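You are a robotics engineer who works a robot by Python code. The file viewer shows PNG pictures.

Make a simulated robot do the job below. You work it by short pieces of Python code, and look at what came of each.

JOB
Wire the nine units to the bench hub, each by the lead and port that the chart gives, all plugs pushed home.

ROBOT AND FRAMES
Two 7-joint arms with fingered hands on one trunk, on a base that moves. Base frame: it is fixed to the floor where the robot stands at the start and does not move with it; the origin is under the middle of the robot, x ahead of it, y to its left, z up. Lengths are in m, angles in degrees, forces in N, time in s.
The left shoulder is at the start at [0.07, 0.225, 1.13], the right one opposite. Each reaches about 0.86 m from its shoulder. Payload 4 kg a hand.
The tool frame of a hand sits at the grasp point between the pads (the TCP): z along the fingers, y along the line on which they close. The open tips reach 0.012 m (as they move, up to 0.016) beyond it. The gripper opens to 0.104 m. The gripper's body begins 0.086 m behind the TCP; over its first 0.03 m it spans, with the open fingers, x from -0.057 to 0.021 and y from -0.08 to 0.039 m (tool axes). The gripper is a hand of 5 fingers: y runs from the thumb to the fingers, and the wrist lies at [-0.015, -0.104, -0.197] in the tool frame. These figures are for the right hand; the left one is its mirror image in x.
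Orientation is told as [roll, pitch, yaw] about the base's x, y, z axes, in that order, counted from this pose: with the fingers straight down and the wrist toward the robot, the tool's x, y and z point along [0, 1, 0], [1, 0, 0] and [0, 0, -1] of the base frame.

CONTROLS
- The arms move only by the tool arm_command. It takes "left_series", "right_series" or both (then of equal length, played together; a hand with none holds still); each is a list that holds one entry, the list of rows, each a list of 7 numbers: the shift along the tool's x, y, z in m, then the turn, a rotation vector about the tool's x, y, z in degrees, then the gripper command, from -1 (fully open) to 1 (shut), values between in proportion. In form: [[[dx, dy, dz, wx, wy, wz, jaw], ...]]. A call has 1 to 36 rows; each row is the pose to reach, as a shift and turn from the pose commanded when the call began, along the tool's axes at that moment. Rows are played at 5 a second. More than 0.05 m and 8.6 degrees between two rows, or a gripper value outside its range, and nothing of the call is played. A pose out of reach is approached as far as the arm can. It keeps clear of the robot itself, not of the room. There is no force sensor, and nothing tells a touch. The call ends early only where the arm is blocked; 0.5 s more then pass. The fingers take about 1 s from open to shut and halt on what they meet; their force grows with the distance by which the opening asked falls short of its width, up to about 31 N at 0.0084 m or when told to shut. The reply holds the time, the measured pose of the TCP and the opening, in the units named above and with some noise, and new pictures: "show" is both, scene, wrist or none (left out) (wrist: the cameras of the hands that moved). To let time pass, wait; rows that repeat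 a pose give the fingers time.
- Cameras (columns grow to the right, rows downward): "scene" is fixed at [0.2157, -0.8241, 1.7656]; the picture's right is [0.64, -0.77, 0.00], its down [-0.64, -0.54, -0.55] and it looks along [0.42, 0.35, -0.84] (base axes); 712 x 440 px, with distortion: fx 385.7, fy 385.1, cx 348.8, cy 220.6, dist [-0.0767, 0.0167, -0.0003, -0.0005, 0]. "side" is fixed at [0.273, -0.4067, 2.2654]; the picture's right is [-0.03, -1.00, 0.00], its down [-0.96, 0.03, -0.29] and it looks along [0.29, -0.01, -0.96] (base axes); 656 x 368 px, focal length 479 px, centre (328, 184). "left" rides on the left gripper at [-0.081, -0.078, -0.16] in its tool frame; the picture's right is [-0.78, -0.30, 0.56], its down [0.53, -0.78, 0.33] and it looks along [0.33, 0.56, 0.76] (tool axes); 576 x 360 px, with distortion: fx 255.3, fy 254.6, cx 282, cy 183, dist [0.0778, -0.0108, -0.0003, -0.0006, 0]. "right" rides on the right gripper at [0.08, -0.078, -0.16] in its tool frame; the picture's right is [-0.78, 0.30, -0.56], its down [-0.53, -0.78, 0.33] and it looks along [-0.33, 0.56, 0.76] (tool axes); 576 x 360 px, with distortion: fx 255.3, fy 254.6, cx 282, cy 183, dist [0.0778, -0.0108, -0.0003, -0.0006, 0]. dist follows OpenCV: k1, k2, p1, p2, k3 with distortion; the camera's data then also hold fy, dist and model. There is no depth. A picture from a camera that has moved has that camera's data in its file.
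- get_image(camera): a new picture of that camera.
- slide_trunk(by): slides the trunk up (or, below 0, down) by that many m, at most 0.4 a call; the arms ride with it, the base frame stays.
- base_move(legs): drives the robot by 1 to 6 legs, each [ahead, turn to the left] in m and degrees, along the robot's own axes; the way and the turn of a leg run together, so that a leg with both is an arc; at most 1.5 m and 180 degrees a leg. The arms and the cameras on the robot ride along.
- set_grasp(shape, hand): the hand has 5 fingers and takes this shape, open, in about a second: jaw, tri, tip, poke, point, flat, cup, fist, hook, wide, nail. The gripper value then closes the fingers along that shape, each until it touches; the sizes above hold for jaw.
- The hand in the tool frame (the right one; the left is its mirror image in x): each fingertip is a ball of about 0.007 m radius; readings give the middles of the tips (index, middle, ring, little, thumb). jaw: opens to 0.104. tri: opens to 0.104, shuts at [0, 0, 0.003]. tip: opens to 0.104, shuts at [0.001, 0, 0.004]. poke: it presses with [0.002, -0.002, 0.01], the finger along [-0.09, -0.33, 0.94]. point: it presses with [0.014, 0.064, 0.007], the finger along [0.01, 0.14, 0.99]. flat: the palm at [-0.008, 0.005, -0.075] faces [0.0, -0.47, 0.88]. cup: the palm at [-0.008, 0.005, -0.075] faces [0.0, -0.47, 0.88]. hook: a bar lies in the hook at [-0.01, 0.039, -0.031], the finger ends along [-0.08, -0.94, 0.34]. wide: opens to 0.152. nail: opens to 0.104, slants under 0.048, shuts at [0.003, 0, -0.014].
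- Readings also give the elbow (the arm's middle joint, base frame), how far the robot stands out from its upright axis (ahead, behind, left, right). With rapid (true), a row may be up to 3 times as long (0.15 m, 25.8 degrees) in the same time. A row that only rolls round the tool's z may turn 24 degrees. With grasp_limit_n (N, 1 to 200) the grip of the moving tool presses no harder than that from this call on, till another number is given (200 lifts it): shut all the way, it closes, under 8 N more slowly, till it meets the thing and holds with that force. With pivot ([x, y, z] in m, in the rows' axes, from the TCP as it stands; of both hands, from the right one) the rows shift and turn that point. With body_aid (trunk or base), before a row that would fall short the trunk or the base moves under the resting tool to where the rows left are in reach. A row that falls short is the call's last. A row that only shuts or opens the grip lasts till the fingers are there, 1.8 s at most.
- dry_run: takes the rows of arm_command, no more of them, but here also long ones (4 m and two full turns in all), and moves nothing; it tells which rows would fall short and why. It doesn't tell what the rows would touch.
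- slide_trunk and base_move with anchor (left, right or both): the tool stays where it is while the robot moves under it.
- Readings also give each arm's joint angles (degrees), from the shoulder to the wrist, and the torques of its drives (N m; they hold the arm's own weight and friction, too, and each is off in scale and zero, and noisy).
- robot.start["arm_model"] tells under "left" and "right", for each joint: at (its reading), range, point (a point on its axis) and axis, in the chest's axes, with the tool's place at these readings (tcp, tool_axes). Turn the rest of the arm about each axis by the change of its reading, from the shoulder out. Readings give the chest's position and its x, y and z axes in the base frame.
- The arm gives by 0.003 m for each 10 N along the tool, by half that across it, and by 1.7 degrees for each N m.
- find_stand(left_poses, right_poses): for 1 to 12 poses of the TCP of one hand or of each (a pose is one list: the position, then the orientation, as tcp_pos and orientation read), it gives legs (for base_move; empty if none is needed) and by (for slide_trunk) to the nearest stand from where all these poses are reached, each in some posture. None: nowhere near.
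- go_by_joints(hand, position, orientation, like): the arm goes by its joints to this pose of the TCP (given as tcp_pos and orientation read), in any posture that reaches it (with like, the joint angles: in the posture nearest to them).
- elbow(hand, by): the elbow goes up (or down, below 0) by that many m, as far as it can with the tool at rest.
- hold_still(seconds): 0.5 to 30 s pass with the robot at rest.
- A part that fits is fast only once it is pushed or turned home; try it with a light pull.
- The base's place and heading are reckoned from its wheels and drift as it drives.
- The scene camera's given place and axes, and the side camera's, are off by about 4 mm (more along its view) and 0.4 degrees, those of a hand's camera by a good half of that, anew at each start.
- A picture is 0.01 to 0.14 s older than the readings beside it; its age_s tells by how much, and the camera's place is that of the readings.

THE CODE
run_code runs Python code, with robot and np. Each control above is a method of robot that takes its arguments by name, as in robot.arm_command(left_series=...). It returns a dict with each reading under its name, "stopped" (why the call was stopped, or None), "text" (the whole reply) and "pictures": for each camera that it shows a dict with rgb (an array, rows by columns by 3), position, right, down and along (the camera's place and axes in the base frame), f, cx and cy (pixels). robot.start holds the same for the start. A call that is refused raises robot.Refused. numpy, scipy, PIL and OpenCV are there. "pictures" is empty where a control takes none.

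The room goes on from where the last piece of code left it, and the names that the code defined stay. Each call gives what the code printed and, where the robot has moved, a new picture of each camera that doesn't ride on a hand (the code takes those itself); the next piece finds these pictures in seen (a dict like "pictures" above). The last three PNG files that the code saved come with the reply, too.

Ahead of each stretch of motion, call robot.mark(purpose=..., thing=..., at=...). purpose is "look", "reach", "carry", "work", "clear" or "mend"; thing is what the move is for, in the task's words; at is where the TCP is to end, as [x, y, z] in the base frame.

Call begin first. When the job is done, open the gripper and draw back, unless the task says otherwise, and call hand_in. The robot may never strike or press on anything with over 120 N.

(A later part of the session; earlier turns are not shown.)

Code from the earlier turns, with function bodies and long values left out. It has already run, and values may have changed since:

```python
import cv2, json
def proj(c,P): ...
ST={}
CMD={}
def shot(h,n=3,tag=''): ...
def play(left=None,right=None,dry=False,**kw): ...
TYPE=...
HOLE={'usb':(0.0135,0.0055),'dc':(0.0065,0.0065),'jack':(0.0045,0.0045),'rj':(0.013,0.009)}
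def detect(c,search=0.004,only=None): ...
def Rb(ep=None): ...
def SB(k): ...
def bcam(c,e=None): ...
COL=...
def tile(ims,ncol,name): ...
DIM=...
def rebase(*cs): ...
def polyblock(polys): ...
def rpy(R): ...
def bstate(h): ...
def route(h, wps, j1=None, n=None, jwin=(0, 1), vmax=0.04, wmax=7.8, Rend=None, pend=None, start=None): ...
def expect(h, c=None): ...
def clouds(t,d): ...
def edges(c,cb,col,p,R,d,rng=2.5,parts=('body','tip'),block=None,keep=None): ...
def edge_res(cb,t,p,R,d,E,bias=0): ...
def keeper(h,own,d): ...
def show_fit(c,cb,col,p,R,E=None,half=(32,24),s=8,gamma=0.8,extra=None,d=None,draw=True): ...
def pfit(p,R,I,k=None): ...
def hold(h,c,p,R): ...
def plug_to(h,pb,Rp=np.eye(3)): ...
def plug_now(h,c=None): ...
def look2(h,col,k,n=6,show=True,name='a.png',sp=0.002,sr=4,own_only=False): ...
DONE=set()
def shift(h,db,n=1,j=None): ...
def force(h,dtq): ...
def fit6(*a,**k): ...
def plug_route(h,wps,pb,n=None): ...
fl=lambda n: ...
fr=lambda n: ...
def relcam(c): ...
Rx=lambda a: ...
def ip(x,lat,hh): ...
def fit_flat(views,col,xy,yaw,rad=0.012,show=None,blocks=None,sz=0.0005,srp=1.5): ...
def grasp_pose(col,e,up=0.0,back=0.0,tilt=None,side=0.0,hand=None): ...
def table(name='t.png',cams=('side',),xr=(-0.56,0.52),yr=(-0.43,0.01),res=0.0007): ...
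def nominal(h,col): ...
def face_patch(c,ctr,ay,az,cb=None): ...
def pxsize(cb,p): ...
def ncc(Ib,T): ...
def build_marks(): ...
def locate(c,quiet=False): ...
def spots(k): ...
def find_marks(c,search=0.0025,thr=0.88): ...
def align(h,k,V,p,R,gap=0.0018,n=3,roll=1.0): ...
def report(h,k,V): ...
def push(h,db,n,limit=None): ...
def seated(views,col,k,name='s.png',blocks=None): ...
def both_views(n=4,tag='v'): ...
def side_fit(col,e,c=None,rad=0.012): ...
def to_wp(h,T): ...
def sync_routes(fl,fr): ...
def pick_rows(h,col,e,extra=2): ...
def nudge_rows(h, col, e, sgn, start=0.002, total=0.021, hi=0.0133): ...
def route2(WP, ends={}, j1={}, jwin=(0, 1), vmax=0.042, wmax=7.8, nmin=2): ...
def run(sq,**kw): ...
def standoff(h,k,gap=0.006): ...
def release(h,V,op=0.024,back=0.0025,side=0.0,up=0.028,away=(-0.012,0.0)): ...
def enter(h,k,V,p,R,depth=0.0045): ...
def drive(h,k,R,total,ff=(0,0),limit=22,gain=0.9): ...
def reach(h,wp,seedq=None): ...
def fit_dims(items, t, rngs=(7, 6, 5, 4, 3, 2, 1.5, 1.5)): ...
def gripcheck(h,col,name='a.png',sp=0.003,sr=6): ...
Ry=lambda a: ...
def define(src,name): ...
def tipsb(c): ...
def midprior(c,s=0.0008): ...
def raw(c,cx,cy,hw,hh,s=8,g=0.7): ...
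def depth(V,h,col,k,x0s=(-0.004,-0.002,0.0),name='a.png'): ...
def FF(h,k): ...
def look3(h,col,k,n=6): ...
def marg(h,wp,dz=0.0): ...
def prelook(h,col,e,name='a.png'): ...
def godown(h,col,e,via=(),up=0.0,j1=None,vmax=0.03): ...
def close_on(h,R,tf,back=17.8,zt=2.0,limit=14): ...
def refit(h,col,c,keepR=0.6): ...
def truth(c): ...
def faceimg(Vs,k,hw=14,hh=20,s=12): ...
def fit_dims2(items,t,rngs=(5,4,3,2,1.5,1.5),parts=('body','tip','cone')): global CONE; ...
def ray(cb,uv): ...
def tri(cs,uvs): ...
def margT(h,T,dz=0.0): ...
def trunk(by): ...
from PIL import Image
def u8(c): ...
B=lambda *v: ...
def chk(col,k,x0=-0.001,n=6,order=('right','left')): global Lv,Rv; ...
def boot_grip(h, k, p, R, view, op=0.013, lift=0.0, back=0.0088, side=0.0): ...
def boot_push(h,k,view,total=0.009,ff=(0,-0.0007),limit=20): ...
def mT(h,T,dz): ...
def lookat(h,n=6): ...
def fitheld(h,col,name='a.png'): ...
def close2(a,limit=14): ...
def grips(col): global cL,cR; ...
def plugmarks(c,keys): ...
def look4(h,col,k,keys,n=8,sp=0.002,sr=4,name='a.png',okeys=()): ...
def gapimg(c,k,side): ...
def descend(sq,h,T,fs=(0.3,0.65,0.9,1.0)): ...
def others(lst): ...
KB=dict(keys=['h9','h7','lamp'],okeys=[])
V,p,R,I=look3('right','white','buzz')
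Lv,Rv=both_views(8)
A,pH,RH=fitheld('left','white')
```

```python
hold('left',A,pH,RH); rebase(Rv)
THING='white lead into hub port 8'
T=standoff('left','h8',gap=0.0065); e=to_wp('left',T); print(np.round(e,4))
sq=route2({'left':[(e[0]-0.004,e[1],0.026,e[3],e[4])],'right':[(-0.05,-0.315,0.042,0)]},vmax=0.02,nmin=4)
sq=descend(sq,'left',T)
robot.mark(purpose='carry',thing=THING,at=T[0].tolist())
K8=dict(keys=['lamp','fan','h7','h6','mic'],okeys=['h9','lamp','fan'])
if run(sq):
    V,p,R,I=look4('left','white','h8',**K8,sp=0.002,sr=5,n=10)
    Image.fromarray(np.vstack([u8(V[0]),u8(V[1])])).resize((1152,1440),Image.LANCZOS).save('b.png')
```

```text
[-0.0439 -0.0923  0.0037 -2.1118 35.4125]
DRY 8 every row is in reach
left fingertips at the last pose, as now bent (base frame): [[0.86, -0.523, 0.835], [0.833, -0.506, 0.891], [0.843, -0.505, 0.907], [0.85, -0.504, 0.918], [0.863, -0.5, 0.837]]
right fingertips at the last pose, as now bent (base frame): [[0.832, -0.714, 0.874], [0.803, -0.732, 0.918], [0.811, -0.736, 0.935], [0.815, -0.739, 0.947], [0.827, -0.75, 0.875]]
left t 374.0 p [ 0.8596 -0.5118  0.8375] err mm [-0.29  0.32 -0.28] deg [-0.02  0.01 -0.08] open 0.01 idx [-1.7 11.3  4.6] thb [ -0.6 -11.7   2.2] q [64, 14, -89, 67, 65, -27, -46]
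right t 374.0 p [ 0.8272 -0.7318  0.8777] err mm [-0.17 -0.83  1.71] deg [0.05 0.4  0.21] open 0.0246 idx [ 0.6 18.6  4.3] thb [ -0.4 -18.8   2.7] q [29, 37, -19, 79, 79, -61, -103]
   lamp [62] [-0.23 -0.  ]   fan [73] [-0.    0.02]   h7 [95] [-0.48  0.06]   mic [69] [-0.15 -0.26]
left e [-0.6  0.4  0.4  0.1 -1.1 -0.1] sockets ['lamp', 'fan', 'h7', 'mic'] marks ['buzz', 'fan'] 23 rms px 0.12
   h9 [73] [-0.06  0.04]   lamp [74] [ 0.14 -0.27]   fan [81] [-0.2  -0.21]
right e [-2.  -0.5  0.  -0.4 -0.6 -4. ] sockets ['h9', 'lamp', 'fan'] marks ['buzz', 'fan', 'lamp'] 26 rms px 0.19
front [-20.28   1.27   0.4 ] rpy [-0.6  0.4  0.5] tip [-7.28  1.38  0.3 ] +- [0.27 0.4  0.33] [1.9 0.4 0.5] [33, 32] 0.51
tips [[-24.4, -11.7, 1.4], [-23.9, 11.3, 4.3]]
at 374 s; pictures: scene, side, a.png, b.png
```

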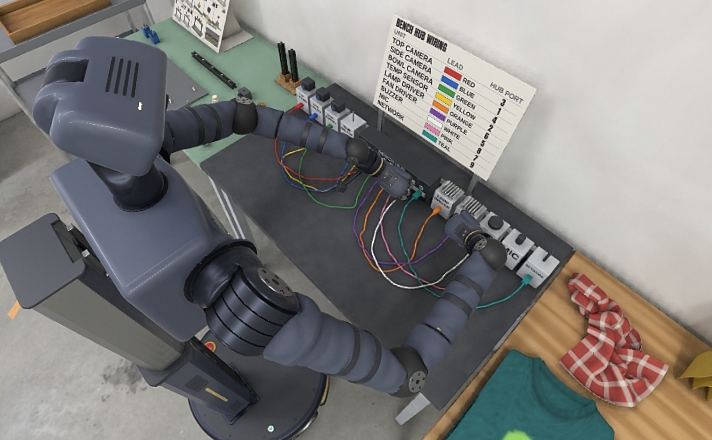

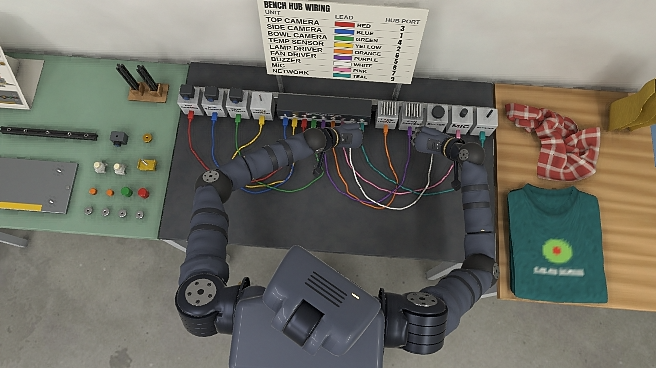

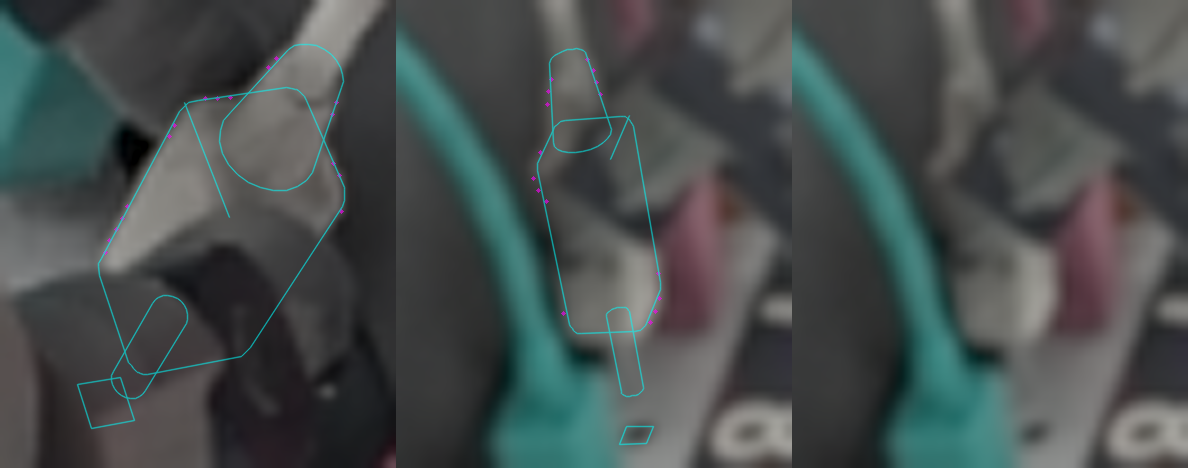

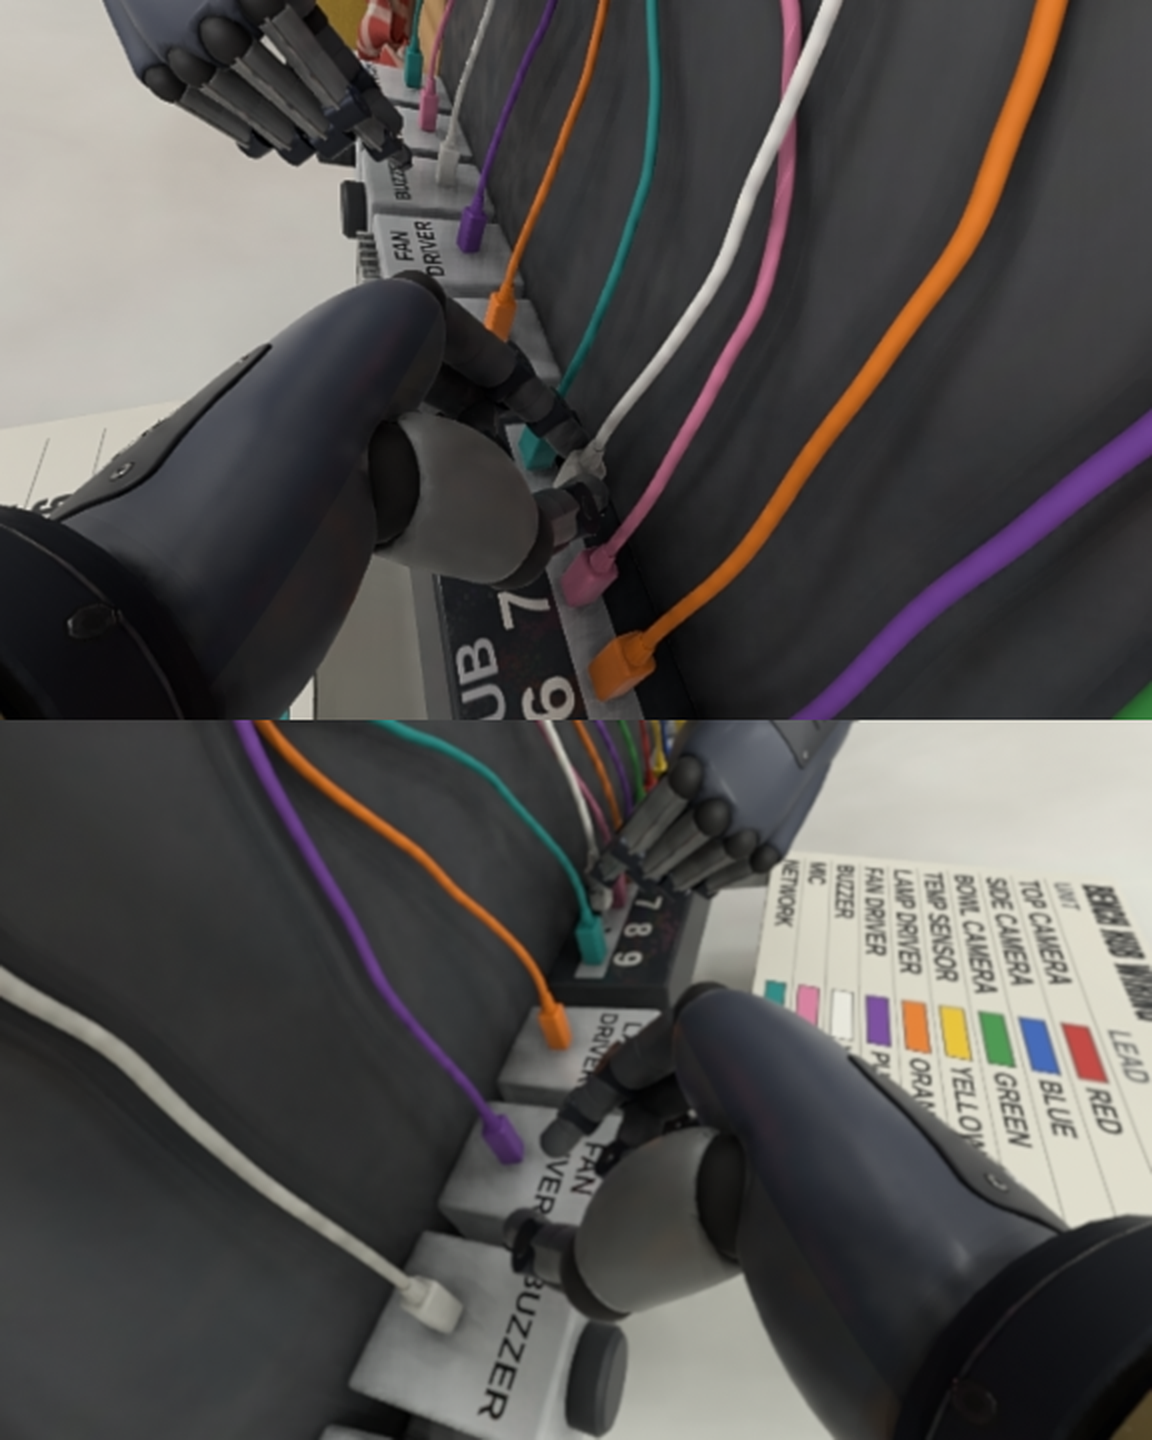

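```python
p2,R2,I2=fit6(V,'white',p+np.array([0.001,-0.0004,-0.0004]),R,h='left',sp=0.002,sr=4); pfit(p2,R2,I2,'h8')
pm=p+np.array([0.0007,-0.0003,-0.0003])
align('left','h8',V,pm,R,gap=0.0024,roll=0)
K8=dict(keys=['lamp','fan','h7','mic'],okeys=['h9','lamp','fan'])
V,p,R,I=look4('left','white','h8',**K8,n=12)
def zoomobs(V,k,p,R,col):
    c=V[1]; kw=dict(half=(12,14),s=18,gamma=0.8); hw,hh=HOLE[TYPE[k]]
    cb=bcam(c); uv=proj(cb,(SB(k)+[-0.007,0,0])[None])[0]; a=c['rgb'][int(uv[1])-14:int(uv[1])+14,int(uv[0])-12:int(uv[0])+12].astype(np.float32)
    a=np.clip((a-np.percentile(a,2))/(np.percentile(a,99)-np.percentile(a,2)),0,1); im=cv2.resize((a*255).astype(np.uint8),None,fx=18,fy=18,interpolation=cv2.INTER_CUBIC); im2=im.copy()
    o=np.array([int(uv[0])-12,int(uv[1])-14]); t=DIM[COL[col]][4]
    for X in [p+R[:,0]*s_ for s_ in (0,t/2,t)]+[SB(k)]:
        q=(proj(I['cbs'][1],X[None])[0]-o+0.5)*18; cv2.circle(im2,(int(q[0]),int(q[1])),3,(0,255,255),-1)
    tile([im,im2],2,'c.png')
zoomobs(V,'h8',p,R,'white')
```

```text
front [-20.18   1.19   0.34] rpy [-0.8  0.5  0.4] tip [-7.18  1.28  0.24] +- [0.27 0.39 0.32] [1.8 0.4 0.5] [33, 33] 0.55
left t 374.9 p [ 0.8655 -0.5123  0.8371] err mm [ 1.73  0.16 -0.87] deg [ 0.03  0.41 -0.06] open 0.0073 idx [-1.2 11.   3.6] thb [ -0.4 -11.8   2.5] q [64, 13, -89, 66, 68, -26, -50]
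   lamp [69] [-0.14  0.03]   fan [77] [-0.01 -0.01]   h7 [98] [-0.25  0.24]   mic [68] [-0.24 -0.47]
left e [-0.9  0.1 -0.5 -0.2 -1.  -0.1] sockets ['lamp', 'fan', 'h7', 'mic'] marks ['buzz', 'fan'] 21 rms px 0.14
   h9 [73] [-0.06  0.18]   lamp [74] [ 0.16 -0.3 ]   fan [81] [-0.16 -0.24]
right e [-2.  -0.5 -0.  -0.1 -0.3 -3.5] sockets ['h9', 'lamp', 'fan'] marks ['buzz', 'fan', 'lamp'] 25 rms px 0.19
front [-15.83  -0.58  -1.38] rpy [-2.8  0.7 -4.6] tip [-2.87 -1.62 -1.53] +- [0.3  0.42 0.38] [1.9 0.5 0.5] [32, 27] 0.5
tips [[-23.6, -12.0, 2.6], [-24.3, 10.7, 5.1]]
at 375 s; pictures: scene, side, a.png, c.png
```

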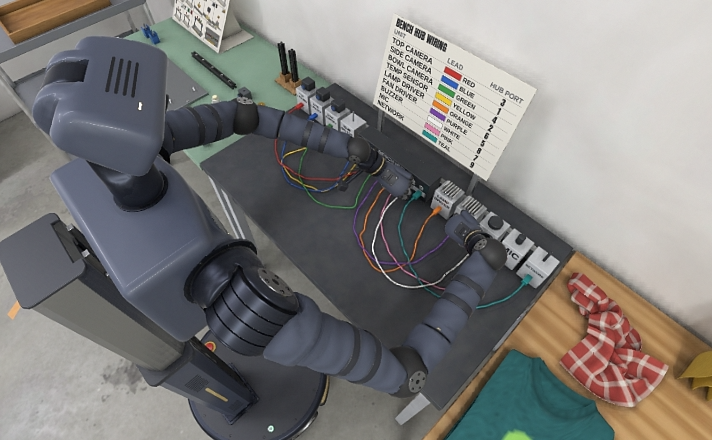

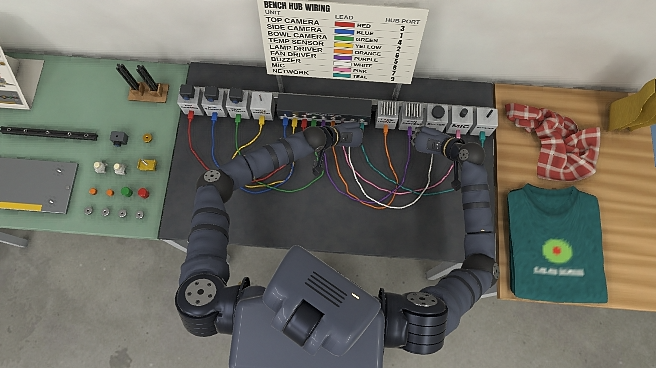

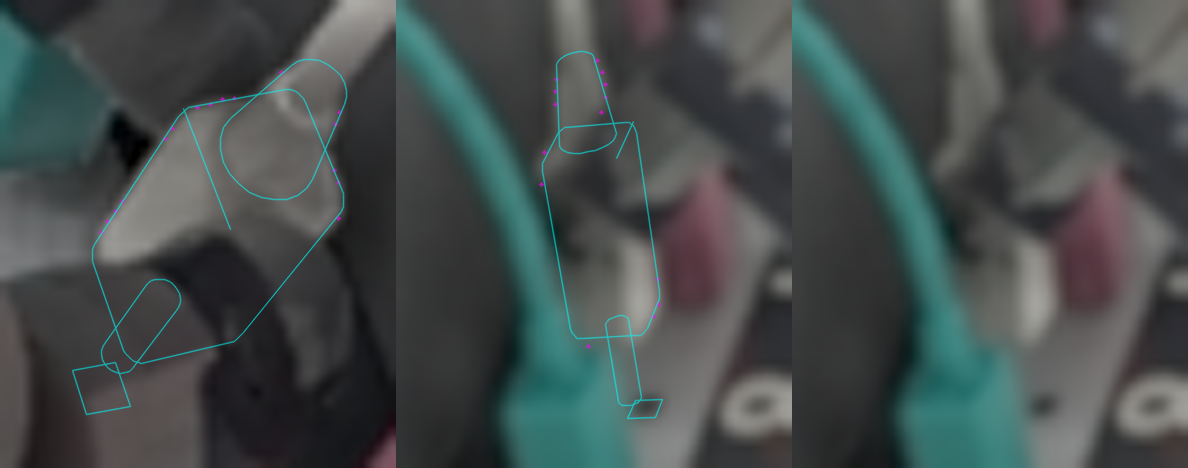

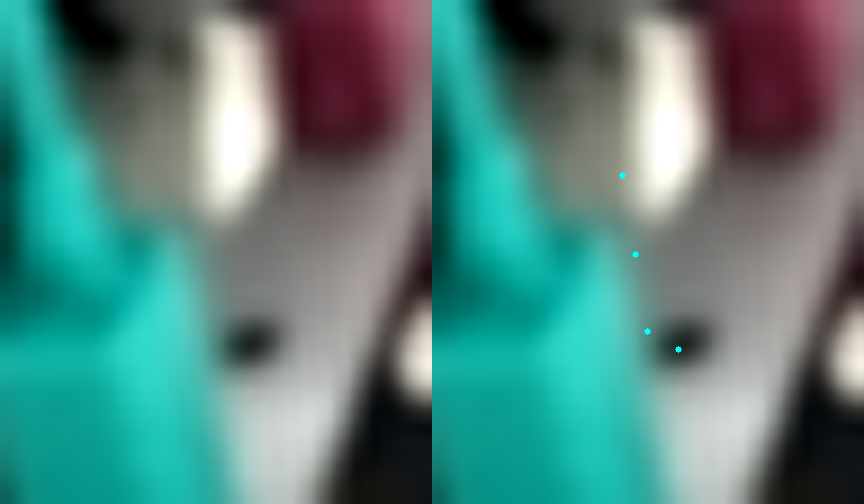

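```python
pm=p+np.array([0.0007,-0.0002,-0.0001])
align('left','h8',V,pm,R,gap=0.0024,roll=0)
Vold=V
V,p,R,I=look4('left','white','h8',**K8,n=12); zoomobs(V,'h8',p,R,'white')
```

```text
left t 375.8 p [ 0.8628 -0.5137  0.8401] err mm [-0.99 -0.5   1.81] deg [-0.28 -0.32  0.01] open 0.0091 idx [-1.2 11.   3.6] thb [ -0.4 -11.8   2.5] q [62, 13, -87, 68, 54, -28, -36]
   lamp [75] [-0.04  0.  ]   fan [78] [ 0.1  -0.08]   h7 [90] [0.12 0.45]   mic [74] [-0.23 -0.24]
left e [ 0.3  0.2  0.1 -1.3 -1.1 -1.1] sockets ['lamp', 'fan', 'h7', 'mic'] marks ['buzz', 'fan'] 23 rms px 0.09
   h9 [73] [-0.02  0.08]   lamp [74] [ 0.14 -0.28]   fan [81] [-0.2  -0.26]
right e [-2.  -0.5  0.1 -0.5 -0.5 -3.8] sockets ['h9', 'lamp', 'fan'] marks ['buzz', 'fan', 'lamp'] 25 rms px 0.19
front [-16.45   0.37   1.13] rpy [0.2 0.1 2.1] tip [-3.46  0.84  1.11] +- [0.29 0.41 0.34] [1.8 0.4 0.5] [35, 30] 0.61
tips [[-23.6, -11.7, 3.3], [-23.6, 11.1, 4.6]]
at 376 s; pictures: scene, side, a.png, c.png
```

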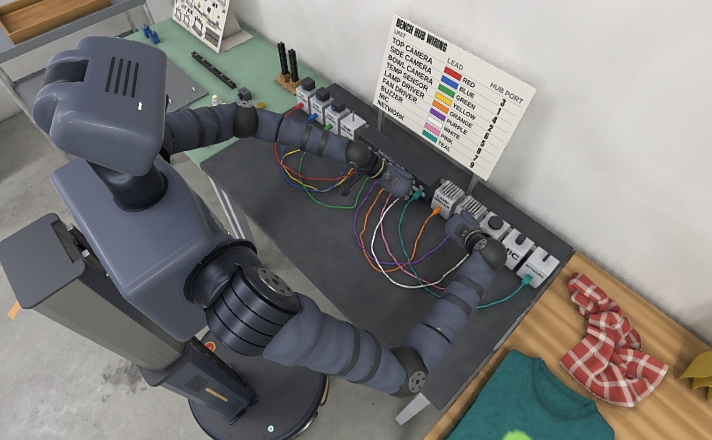

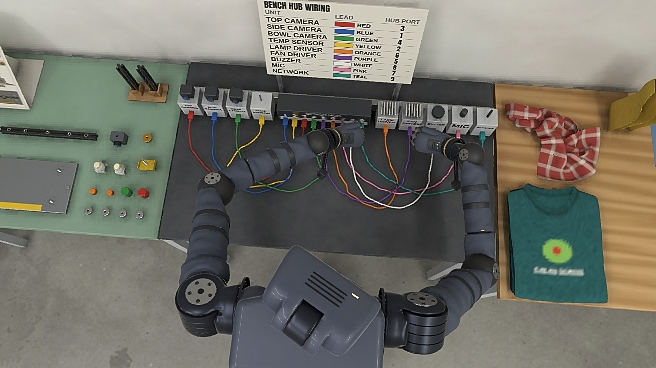

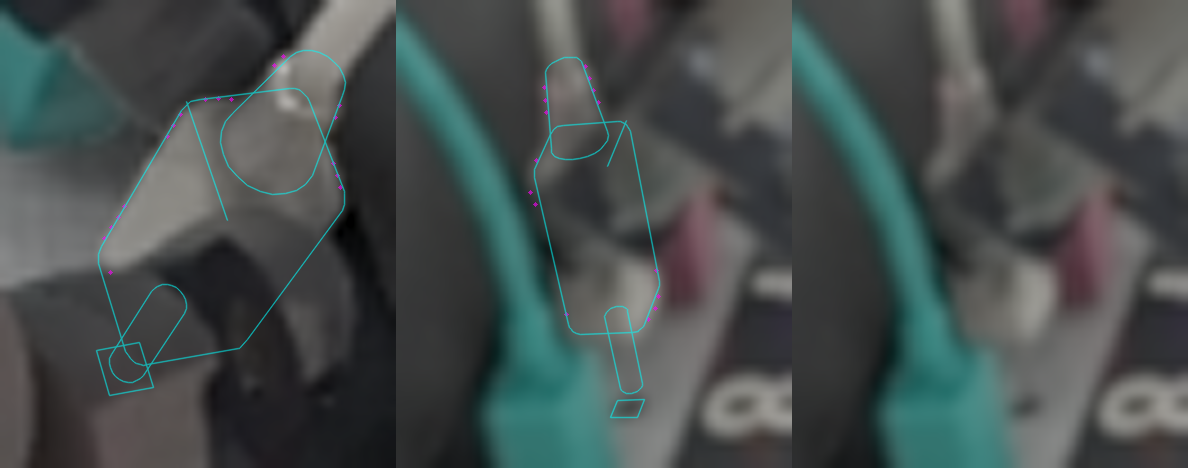

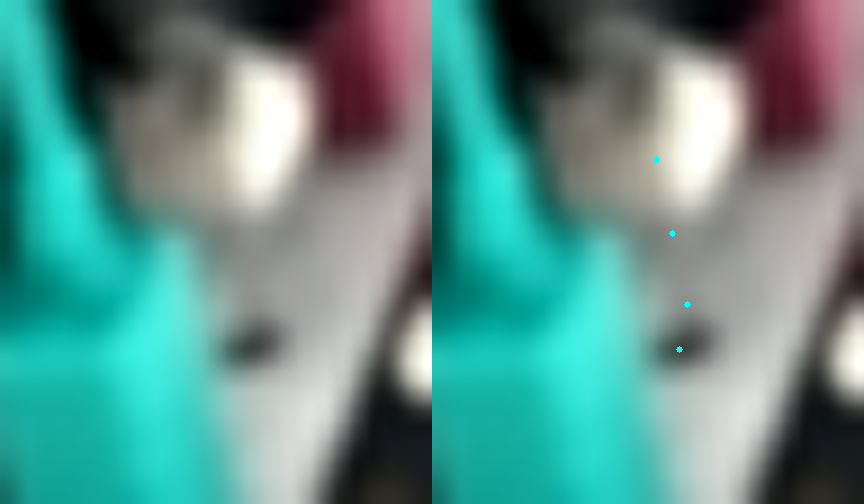

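```python
pm=p+np.array([0.0008,-0.0003,-0.0002])
enter('left','h8',V,pm,R,depth=0.0042)
V,p,R,I=look4('left','white','h8',**K8,n=12); zoomobs(V,'h8',p,R,'white'); report('left','h8',V); print(FF('left','h8'))
```

```text
left t 377.1 p [ 0.8688 -0.5154  0.8389] err mm [-1.7  -0.35  0.42] deg [ 0.01  0.03 -0.08] open 0.0094 idx [-1.2 11.   3.6] thb [ -1.3 -12.6   1.9] q [63, 12, -87, 66, 57, -27, -38]
tilt [-0.0002, -0.0002, 1.0]
   lamp [80] [-0.24 -0.13]   fan [80] [-0.05  0.01]   h7 [93] [-0.68 -0.33]   mic [77] [-0.28 -0.15]
left e [-1.5  0.2 -0.  -0.2 -0.6  0.5] sockets ['lamp', 'fan', 'h7', 'mic'] marks ['buzz', 'fan', 'lamp'] 25 rms px 0.09
   h9 [74] [ 0.   -0.02]   lamp [72] [ 0.14 -0.31]   fan [79] [-0.25 -0.33]
right e [-2.  -0.5  0.1 -0.6 -0.7 -4.1] sockets ['h9', 'lamp', 'fan'] marks ['buzz', 'fan', 'lamp'] 25 rms px 0.19
front [-11.43  -0.32   0.81] rpy [0.6 0.7 3.7] tip [1.54 0.52 0.65] +- [0.33 0.51 0.43] [1.7 0.5 0.6] [39, 22] 0.55
tips [[-23.2, -11.6, 3.6], [-23.5, 12.0, 4.6]]
   by hand pose [-9.74 -1.18  1.05] commanded [-8.79 -0.47  0.02]
(np.float64(0.0015151685014559526), -0.0007)
at 377 s; pictures: scene, side, a.png, c.png
```

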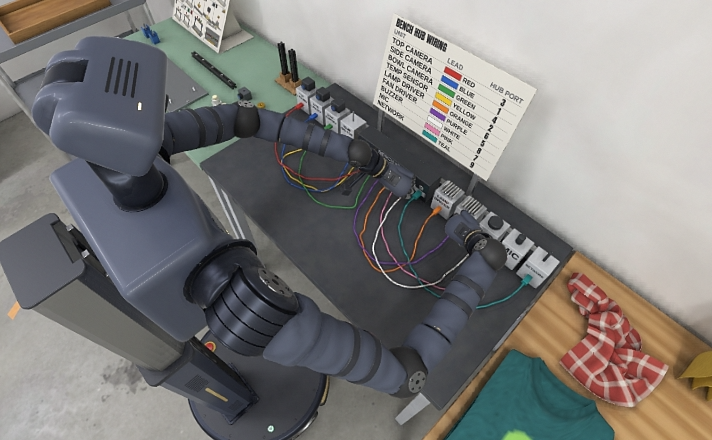

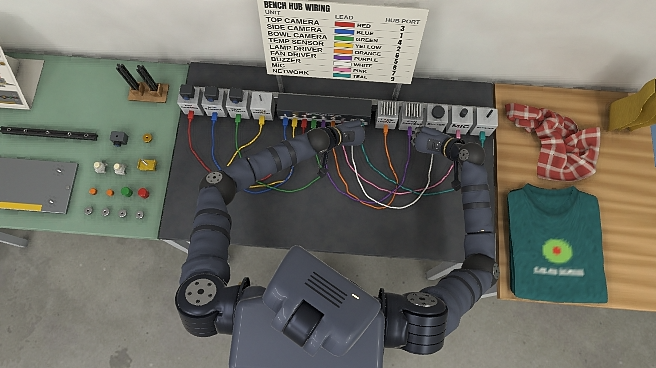

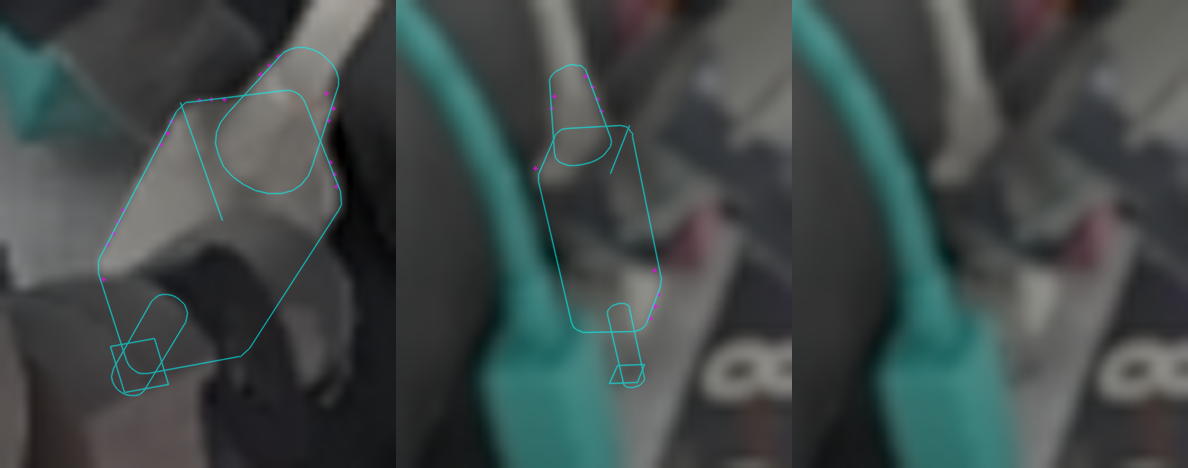

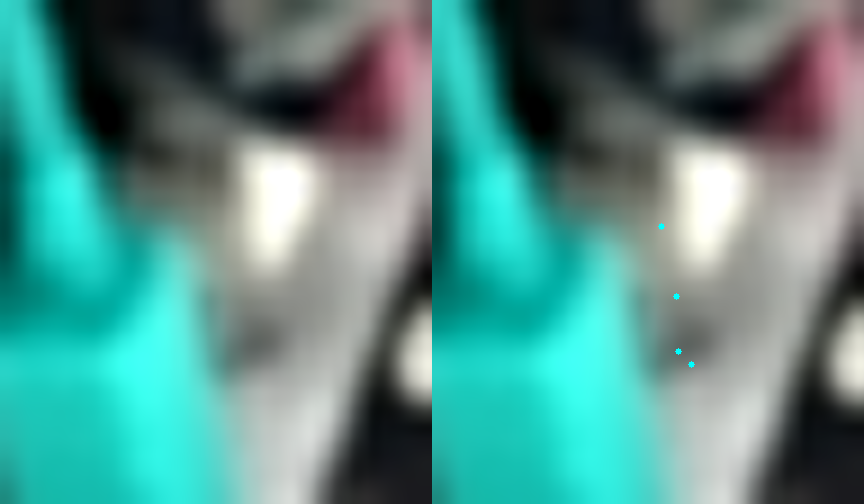

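```python
drive('left','h8',R,0.018,(0.0013,-0.002),gain=0.75)
V,p,R,I=look3('left','white','h8')
```

```text
left t 379.0 p [ 0.8801 -0.5164  0.8376] err mm [-8.59 -1.85  1.38] deg [ 0.05  0.43 -0.38] open 0.0094 idx [-2.3  8.1  3. ] thb [ -3.4 -11.9   3.5] q [64, 10, -88, 61, 64, -26, -44]
tilt [-0.003, 0.0005, 1.0]
left e [-0.1  0.3 -0.1  0.8 -0.1 -2. ] sockets [] marks ['buzz', 'fan', 'lamp'] 31 rms px 0.14
right e [-2.1  0.2  0.4 -1.7  0.4 -2.2] sockets [] marks ['buzz', 'fan', 'lamp'] 26 rms px 0.13
front [-4.72 -0.09  0.22] rpy [-2.7 -1.1  2.4] tip [8.27 0.46 0.47] +- [0.33 0.58 0.57] [2.  0.7 0.7] [38, 18] 0.57
front [-4.79  0.11  0.44] rpy [-3.1 -1.5  2.8] tip [8.19 0.74 0.78] +- [0.33 0.59 0.58] [2.  0.7 0.7] [37, 18] 0.53
front [-4.69 -0.01  0.31] rpy [-3.1 -1.3  2.6] tip [8.29 0.58 0.61] +- [0.33 0.58 0.57] [2.  0.7 0.7] [38, 18] 0.56
tips in plug frame [[-20.4, -9.2, 3.1], [-20.6, 10.8, 3.0]]
   by hand pose [ 0.53 -0.63 -0.05] commanded [ 9.21  2.19 -2.24]
at 379 s; pictures: scene, side, a.png
```

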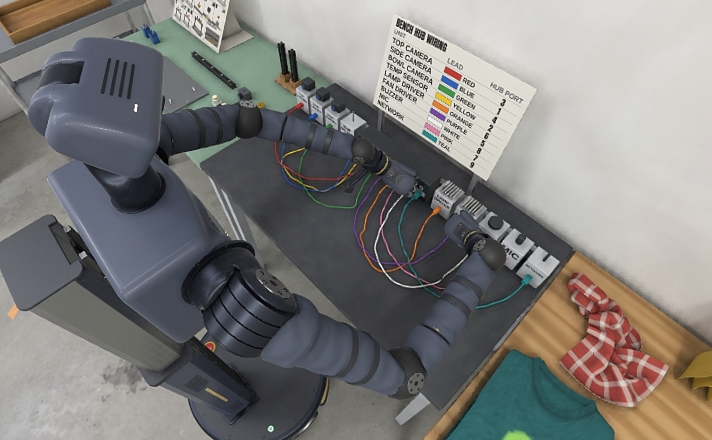

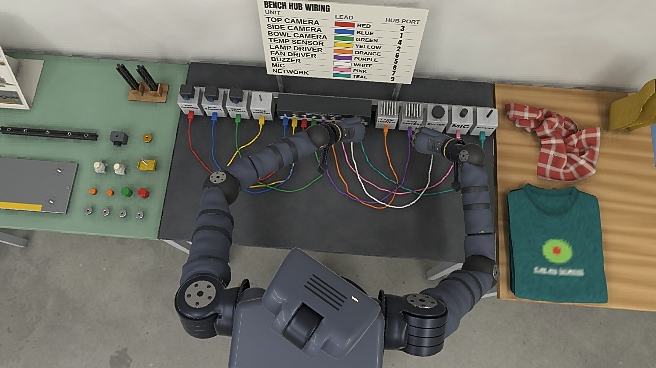

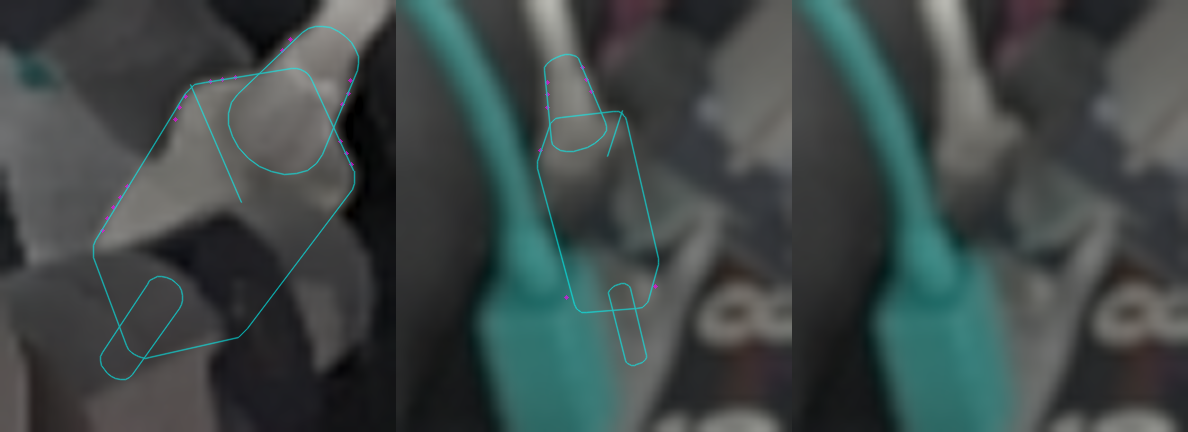

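```python
V=[shot('left',12,'ins'),shot('right',16,'obs')]
for c_ in V:
    detect(c_,0.003); [c_['obs'].pop(kk,None) for kk in list(DONE)+['h8']]; locate(c_)
def zoom(c,P_,hw=16,hh=22,s=14,marks=()):
    cb=bcam(c); uv=proj(cb,np.array(P_)[None])[0]; o=np.array([int(uv[0])-hw,int(uv[1])-hh]); a=c['rgb'][o[1]:o[1]+2*hh,o[0]:o[0]+2*hw].astype(np.float32)
    a=np.clip((a-np.percentile(a,2))/(np.percentile(a,99.5)-np.percentile(a,2)),0,1); im=cv2.resize((a*255).astype(np.uint8),None,fx=s,fy=s,interpolation=cv2.INTER_CUBIC); im2=im.copy()
    for X,colr in marks:
        q=(proj(cb,np.array(X))-o+0.5)*s; cv2.polylines(im2,[q.astype(np.int32)],False,colr,1)
    return im,im2
S=SB('h8'); mk=[([S+[x,-0.0055,-0.005],S+[x,-0.0055,0.0055],S+[x,0.0055,0.0055]],colr) for x,colr in ((-0.0012,(0,255,0)),(-0.0055,(255,0,255)))]
tile(list(zoom(V[1],S+[-0.012,0,0],marks=mk))+[zoom(V[0],S+[-0.02,0,0],hw=45,hh=50,s=6,marks=mk)[1]],3,'c.png')
print(np.round((tipsb(V[0])-S)*1000,1))
Lv,Rv=V; others((('teal','h9'),('pink','h7'),('orange','h6')))
Image.fromarray(np.vstack([u8(V[0]),u8(V[1])])).resize((1152,1440),Image.LANCZOS).save('b.png')
```

```text
left e [-0.1  0.3 -0.1  0.8 -0.1 -2.1] sockets [] marks ['buzz', 'fan', 'lamp'] 31 rms px 0.14
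right e [-2.1  0.2  0.4 -1.7  0.4 -2.2] sockets [] marks ['buzz', 'fan', 'lamp'] 26 rms px 0.13
[[-24.8  -9.9   3.5]
 [-26.   10.1   2.3]]
h9 front [-0.67  0.42  0.12] rpy [0.4 0.9 0.8] tip [11.62  0.6  -0.07] +- [0.26 0.58 0.36] [1.1 0.5 0.9] [27, 71] 0.29
h7 front [-0.24  0.14  0.37] rpy [ 0.9 -0.4  0.4] tip [12.76  0.23  0.46] +- [0.76 0.28 0.44] [1.2 0.7 0.5] [102, 4] 0.16
h6 front [-1.67 -0.03  0.48] rpy [-1.1 -0.8  2.5] tip [7.12 0.35 0.6 ] +- [0.4  0.1  0.23] [0.5 0.4 0.2] [109, 18] 0.46
at 379 s; pictures: c.png, b.png
```

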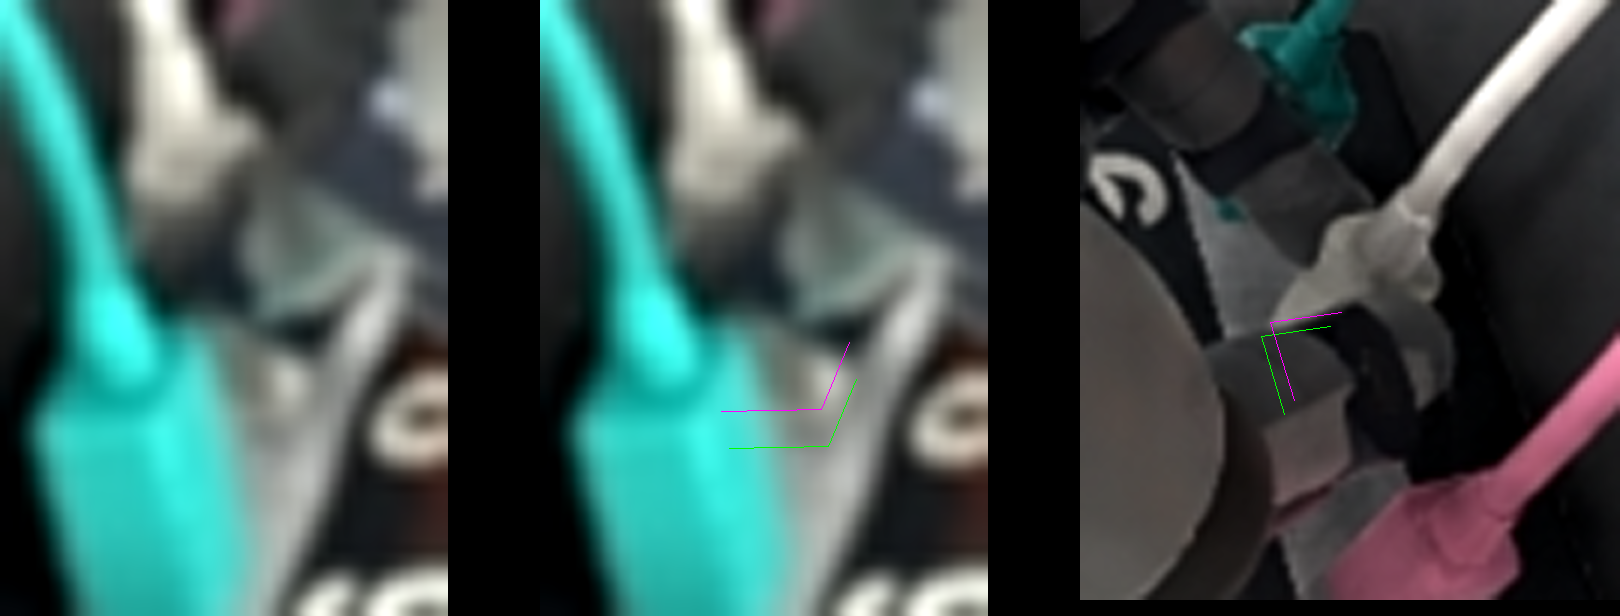

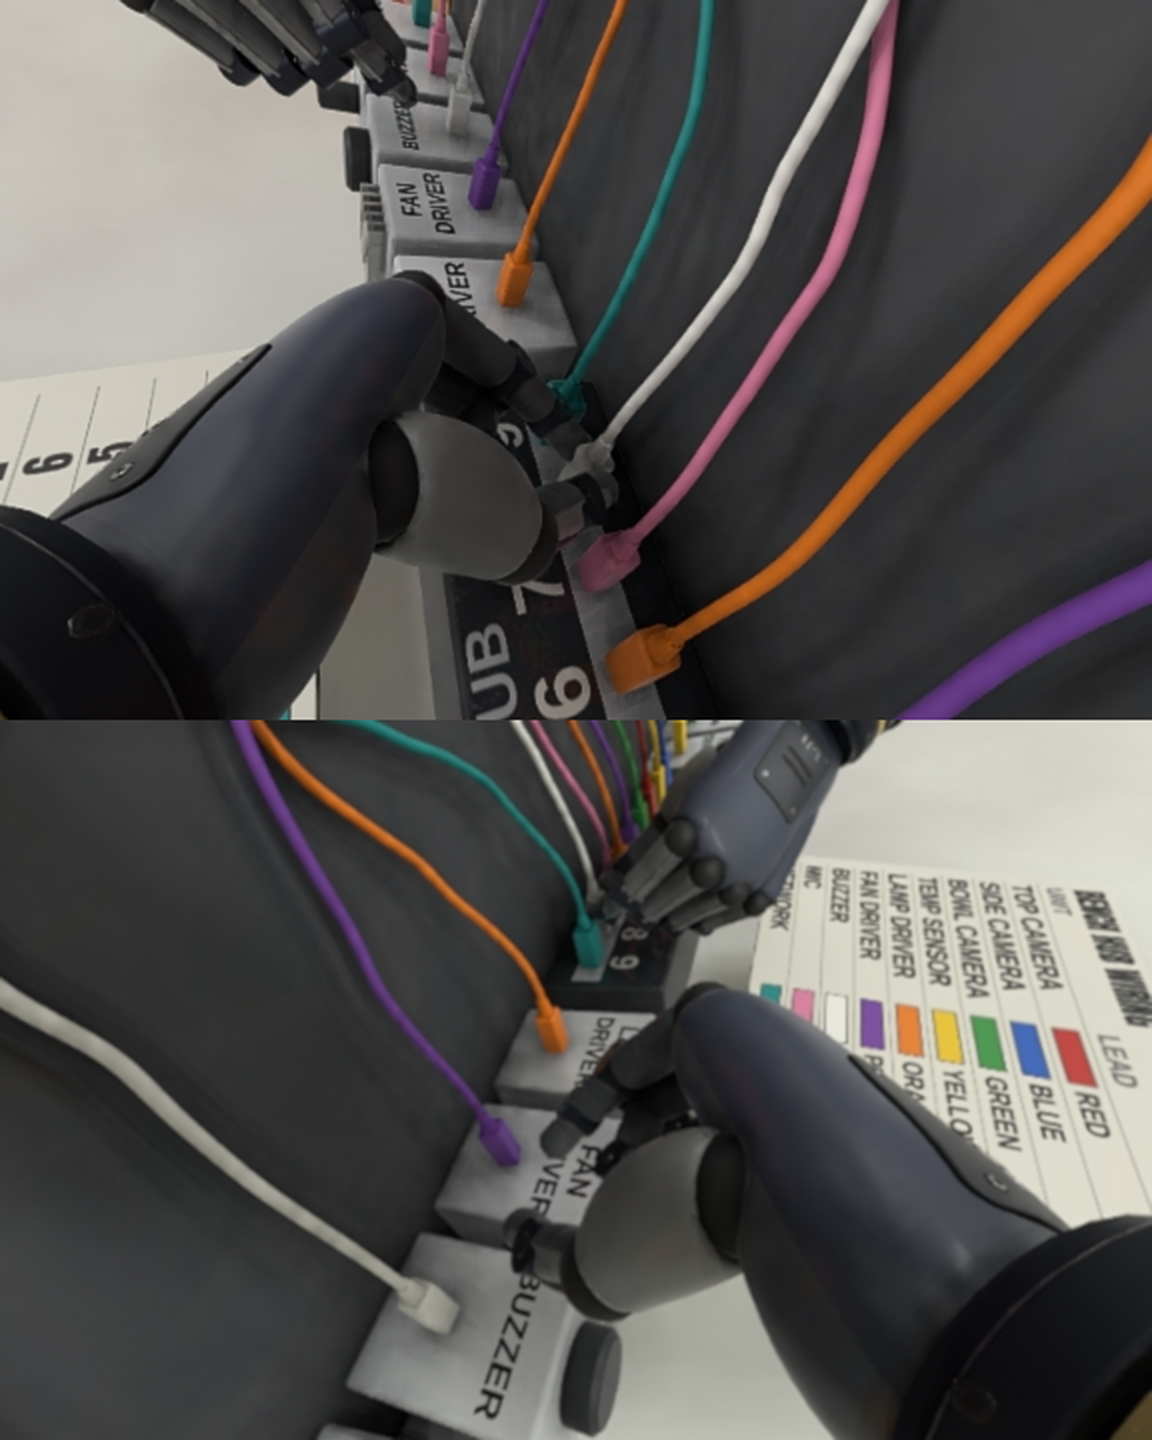

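```python
p0,R_,j=CMD['left']; B=lambda *v: p0+Rb()@np.array(v)
rows=[(B(-0.003,0.0004,0.0007),R_,j),(B(-0.001,0.0013,0.0007),R_,j),(B(0.0015,0.0017,0.0005),R_,j),(B(0.0035,0.0019,0.0003),R_,j)]
robot.mark(purpose='work',thing=THING,at=rows[-1][0].tolist())
play(left=rows,grasp_limit_n=27); print('tilt',ST['chest axes'][2])
V,p,R,I=look3('left','white','h8',n=10)
tile(list(zoom(V[1],S+[-0.012,0,0],marks=mk))+[zoom(V[0],S+[-0.02,0,0],hw=45,hh=50,s=6,marks=mk)[1]],3,'c.png')
print(np.round((tipsb(V[0])-S)*1000,1))
```

```text
left t 380.1 p [ 0.8845 -0.5154  0.8381] err mm [-7.89 -2.32  1.58] deg [-0.25  0.45 -0.48] open 0.0083 idx [-2.   9.2  3.1] thb [ -3.6 -10.5   1.3] q [64, 10, -88, 60, 66, -26, -47]
tilt [-0.0029, 0.0002, 1.0]
left e [-0.9  0.5  0.4 -0.5 -0.3  0.7] sockets [] marks ['buzz', 'fan', 'h6', 'lamp'] 33 rms px 0.09
right e [-1.5 -0.6 -0.5 -0.9  0.4 -3.2] sockets [] marks ['buzz', 'fan', 'lamp'] 25 rms px 0.11
front [-1.5   0.56  0.62] rpy [-0.6 -1.5  2. ] tip [11.49  1.    0.97] +- [0.31 0.57 0.58] [2.1 0.7 0.7] [35, 21] 0.47
front [-1.49  0.55  0.61] rpy [-0.6 -1.5  1.9] tip [11.5   0.99  0.95] +- [0.31 0.57 0.58] [2.1 0.7 0.7] [35, 21] 0.46
front [-1.45  0.52  0.56] rpy [-0.7 -1.4  1.9] tip [11.54  0.95  0.89] +- [0.31 0.57 0.58] [2.1 0.7 0.7] [36, 21] 0.48
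tips in plug frame [[-19.8, -9.6, 3.6], [-22.0, 10.1, 4.3]]
   by hand pose [3.99 0.64 0.21] commanded [12.71  4.09 -1.94]
[[-21.1  -9.7   3.8]
 [-23.9  10.    4.2]]
at 380 s; pictures: scene, side, a.png, c.png
```

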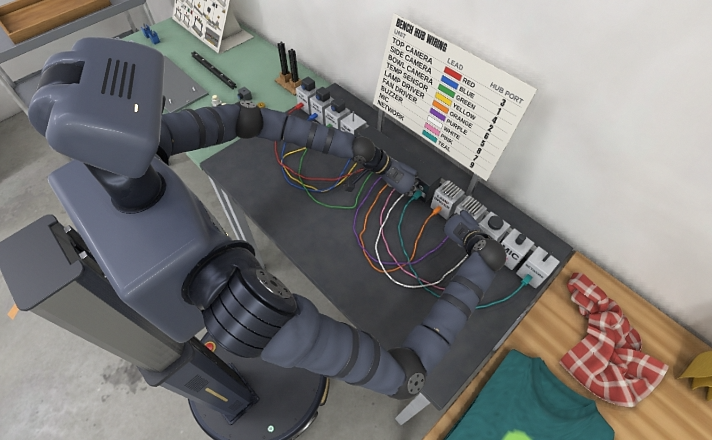

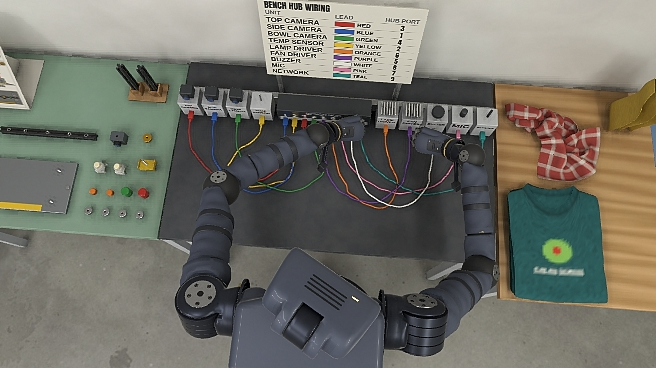

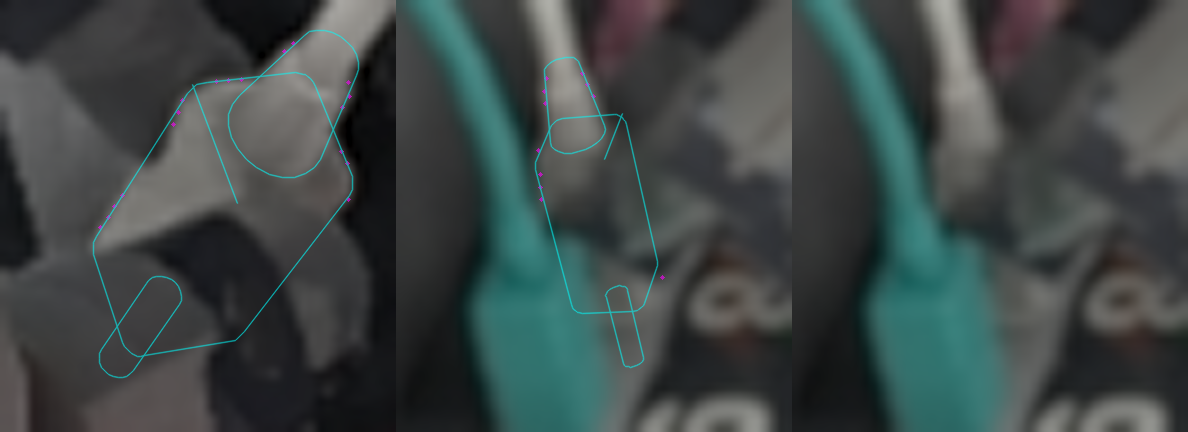

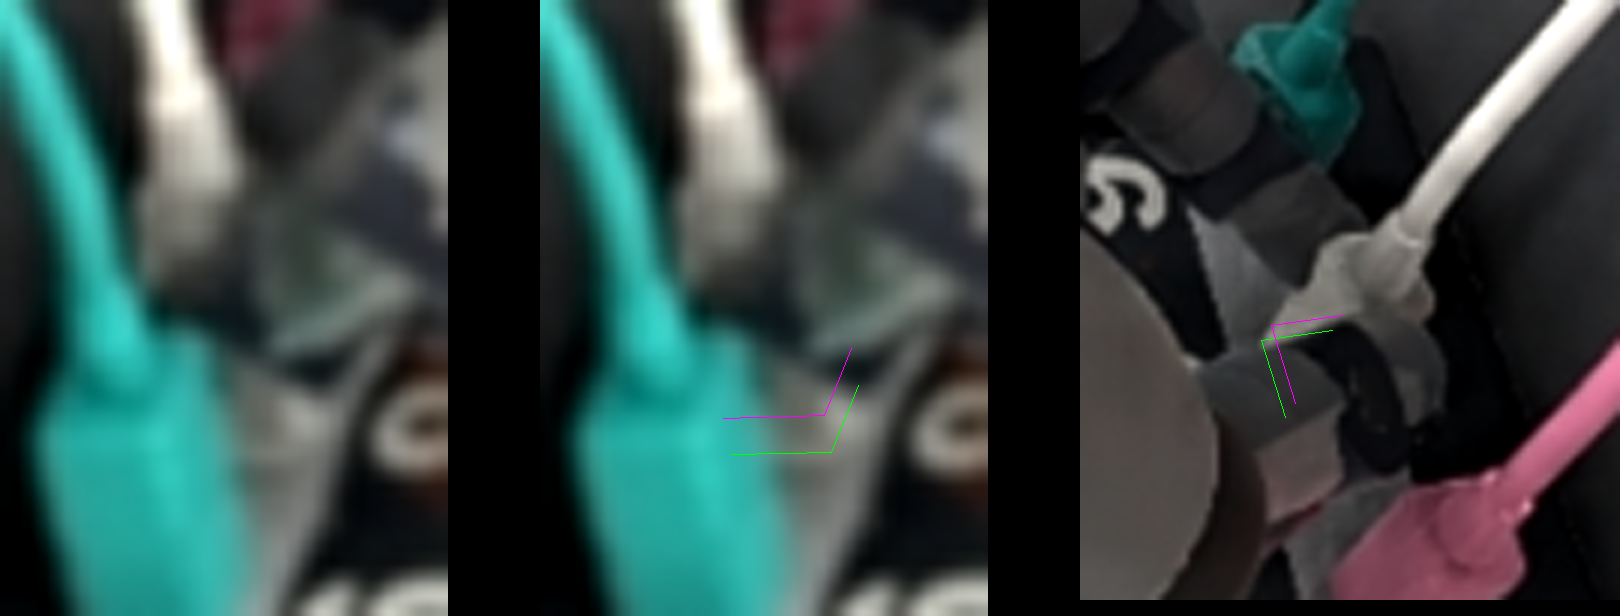

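```python
p0,R_,j=CMD['left']; B=lambda *v: p0+Rb()@np.array(v)
play(left=[(B(0.001,0.0003,0),R_,j),(B(0.0022,0.0006,-0.0002),R_,j)]); print('tilt',ST['chest axes'][2])
V,p,R,I=look3('left','white','h8',n=10)
tile(list(zoom(V[1],S+[-0.012,0,0],marks=mk))+[zoom(V[0],S+[-0.02,0,0],hw=45,hh=50,s=6,marks=mk)[1]],3,'c.png')
print(np.round((tipsb(V[0])-S)*1000,1))
```

```text
left t 380.7 p [ 0.8844 -0.5155  0.8396] err mm [-10.25  -2.76   3.28] deg [ 0.15  0.42 -0.48] open 0.0084 idx [-2.   9.2  3.1] thb [ -5.4 -11.3   1.7] q [64, 10, -88, 59, 67, -26, -48]
tilt [-0.0036, 0.0004, 1.0]
left e [-0.4  0.8 -0.2  0.3 -0.4  0.5] sockets [] marks ['buzz', 'fan', 'h6', 'lamp'] 34 rms px 0.09
right e [-1.7 -1.  -0.6 -1.6  0.4 -3.5] sockets [] marks ['buzz', 'fan', 'lamp'] 25 rms px 0.11
front [-1.24  0.11  0.09] rpy [-2.5 -0.4  0.8] tip [11.76  0.3   0.18] +- [0.31 0.55 0.54] [1.9 0.7 0.7] [37, 19] 0.49
front [-1.23  0.11  0.09] rpy [-2.6 -0.4  0.8] tip [11.77  0.3   0.18] +- [0.31 0.55 0.54] [1.9 0.7 0.7] [37, 19] 0.48
front [-1.22  0.11  0.09] rpy [-2.6 -0.4  0.8] tip [11.78  0.3   0.19] +- [0.31 0.55 0.53] [1.9 0.7 0.7] [37, 20] 0.48
tips in plug frame [[-19.0, -9.5, 3.5], [-22.8, 10.9, 3.5]]
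   by hand pose [4.95 0.76 0.32] commanded [14.91  4.69 -2.14]
[[-20.1  -9.5   3.9]
 [-24.2  10.9   3. ]]
at 381 s; pictures: scene, side, a.png, c.png
```

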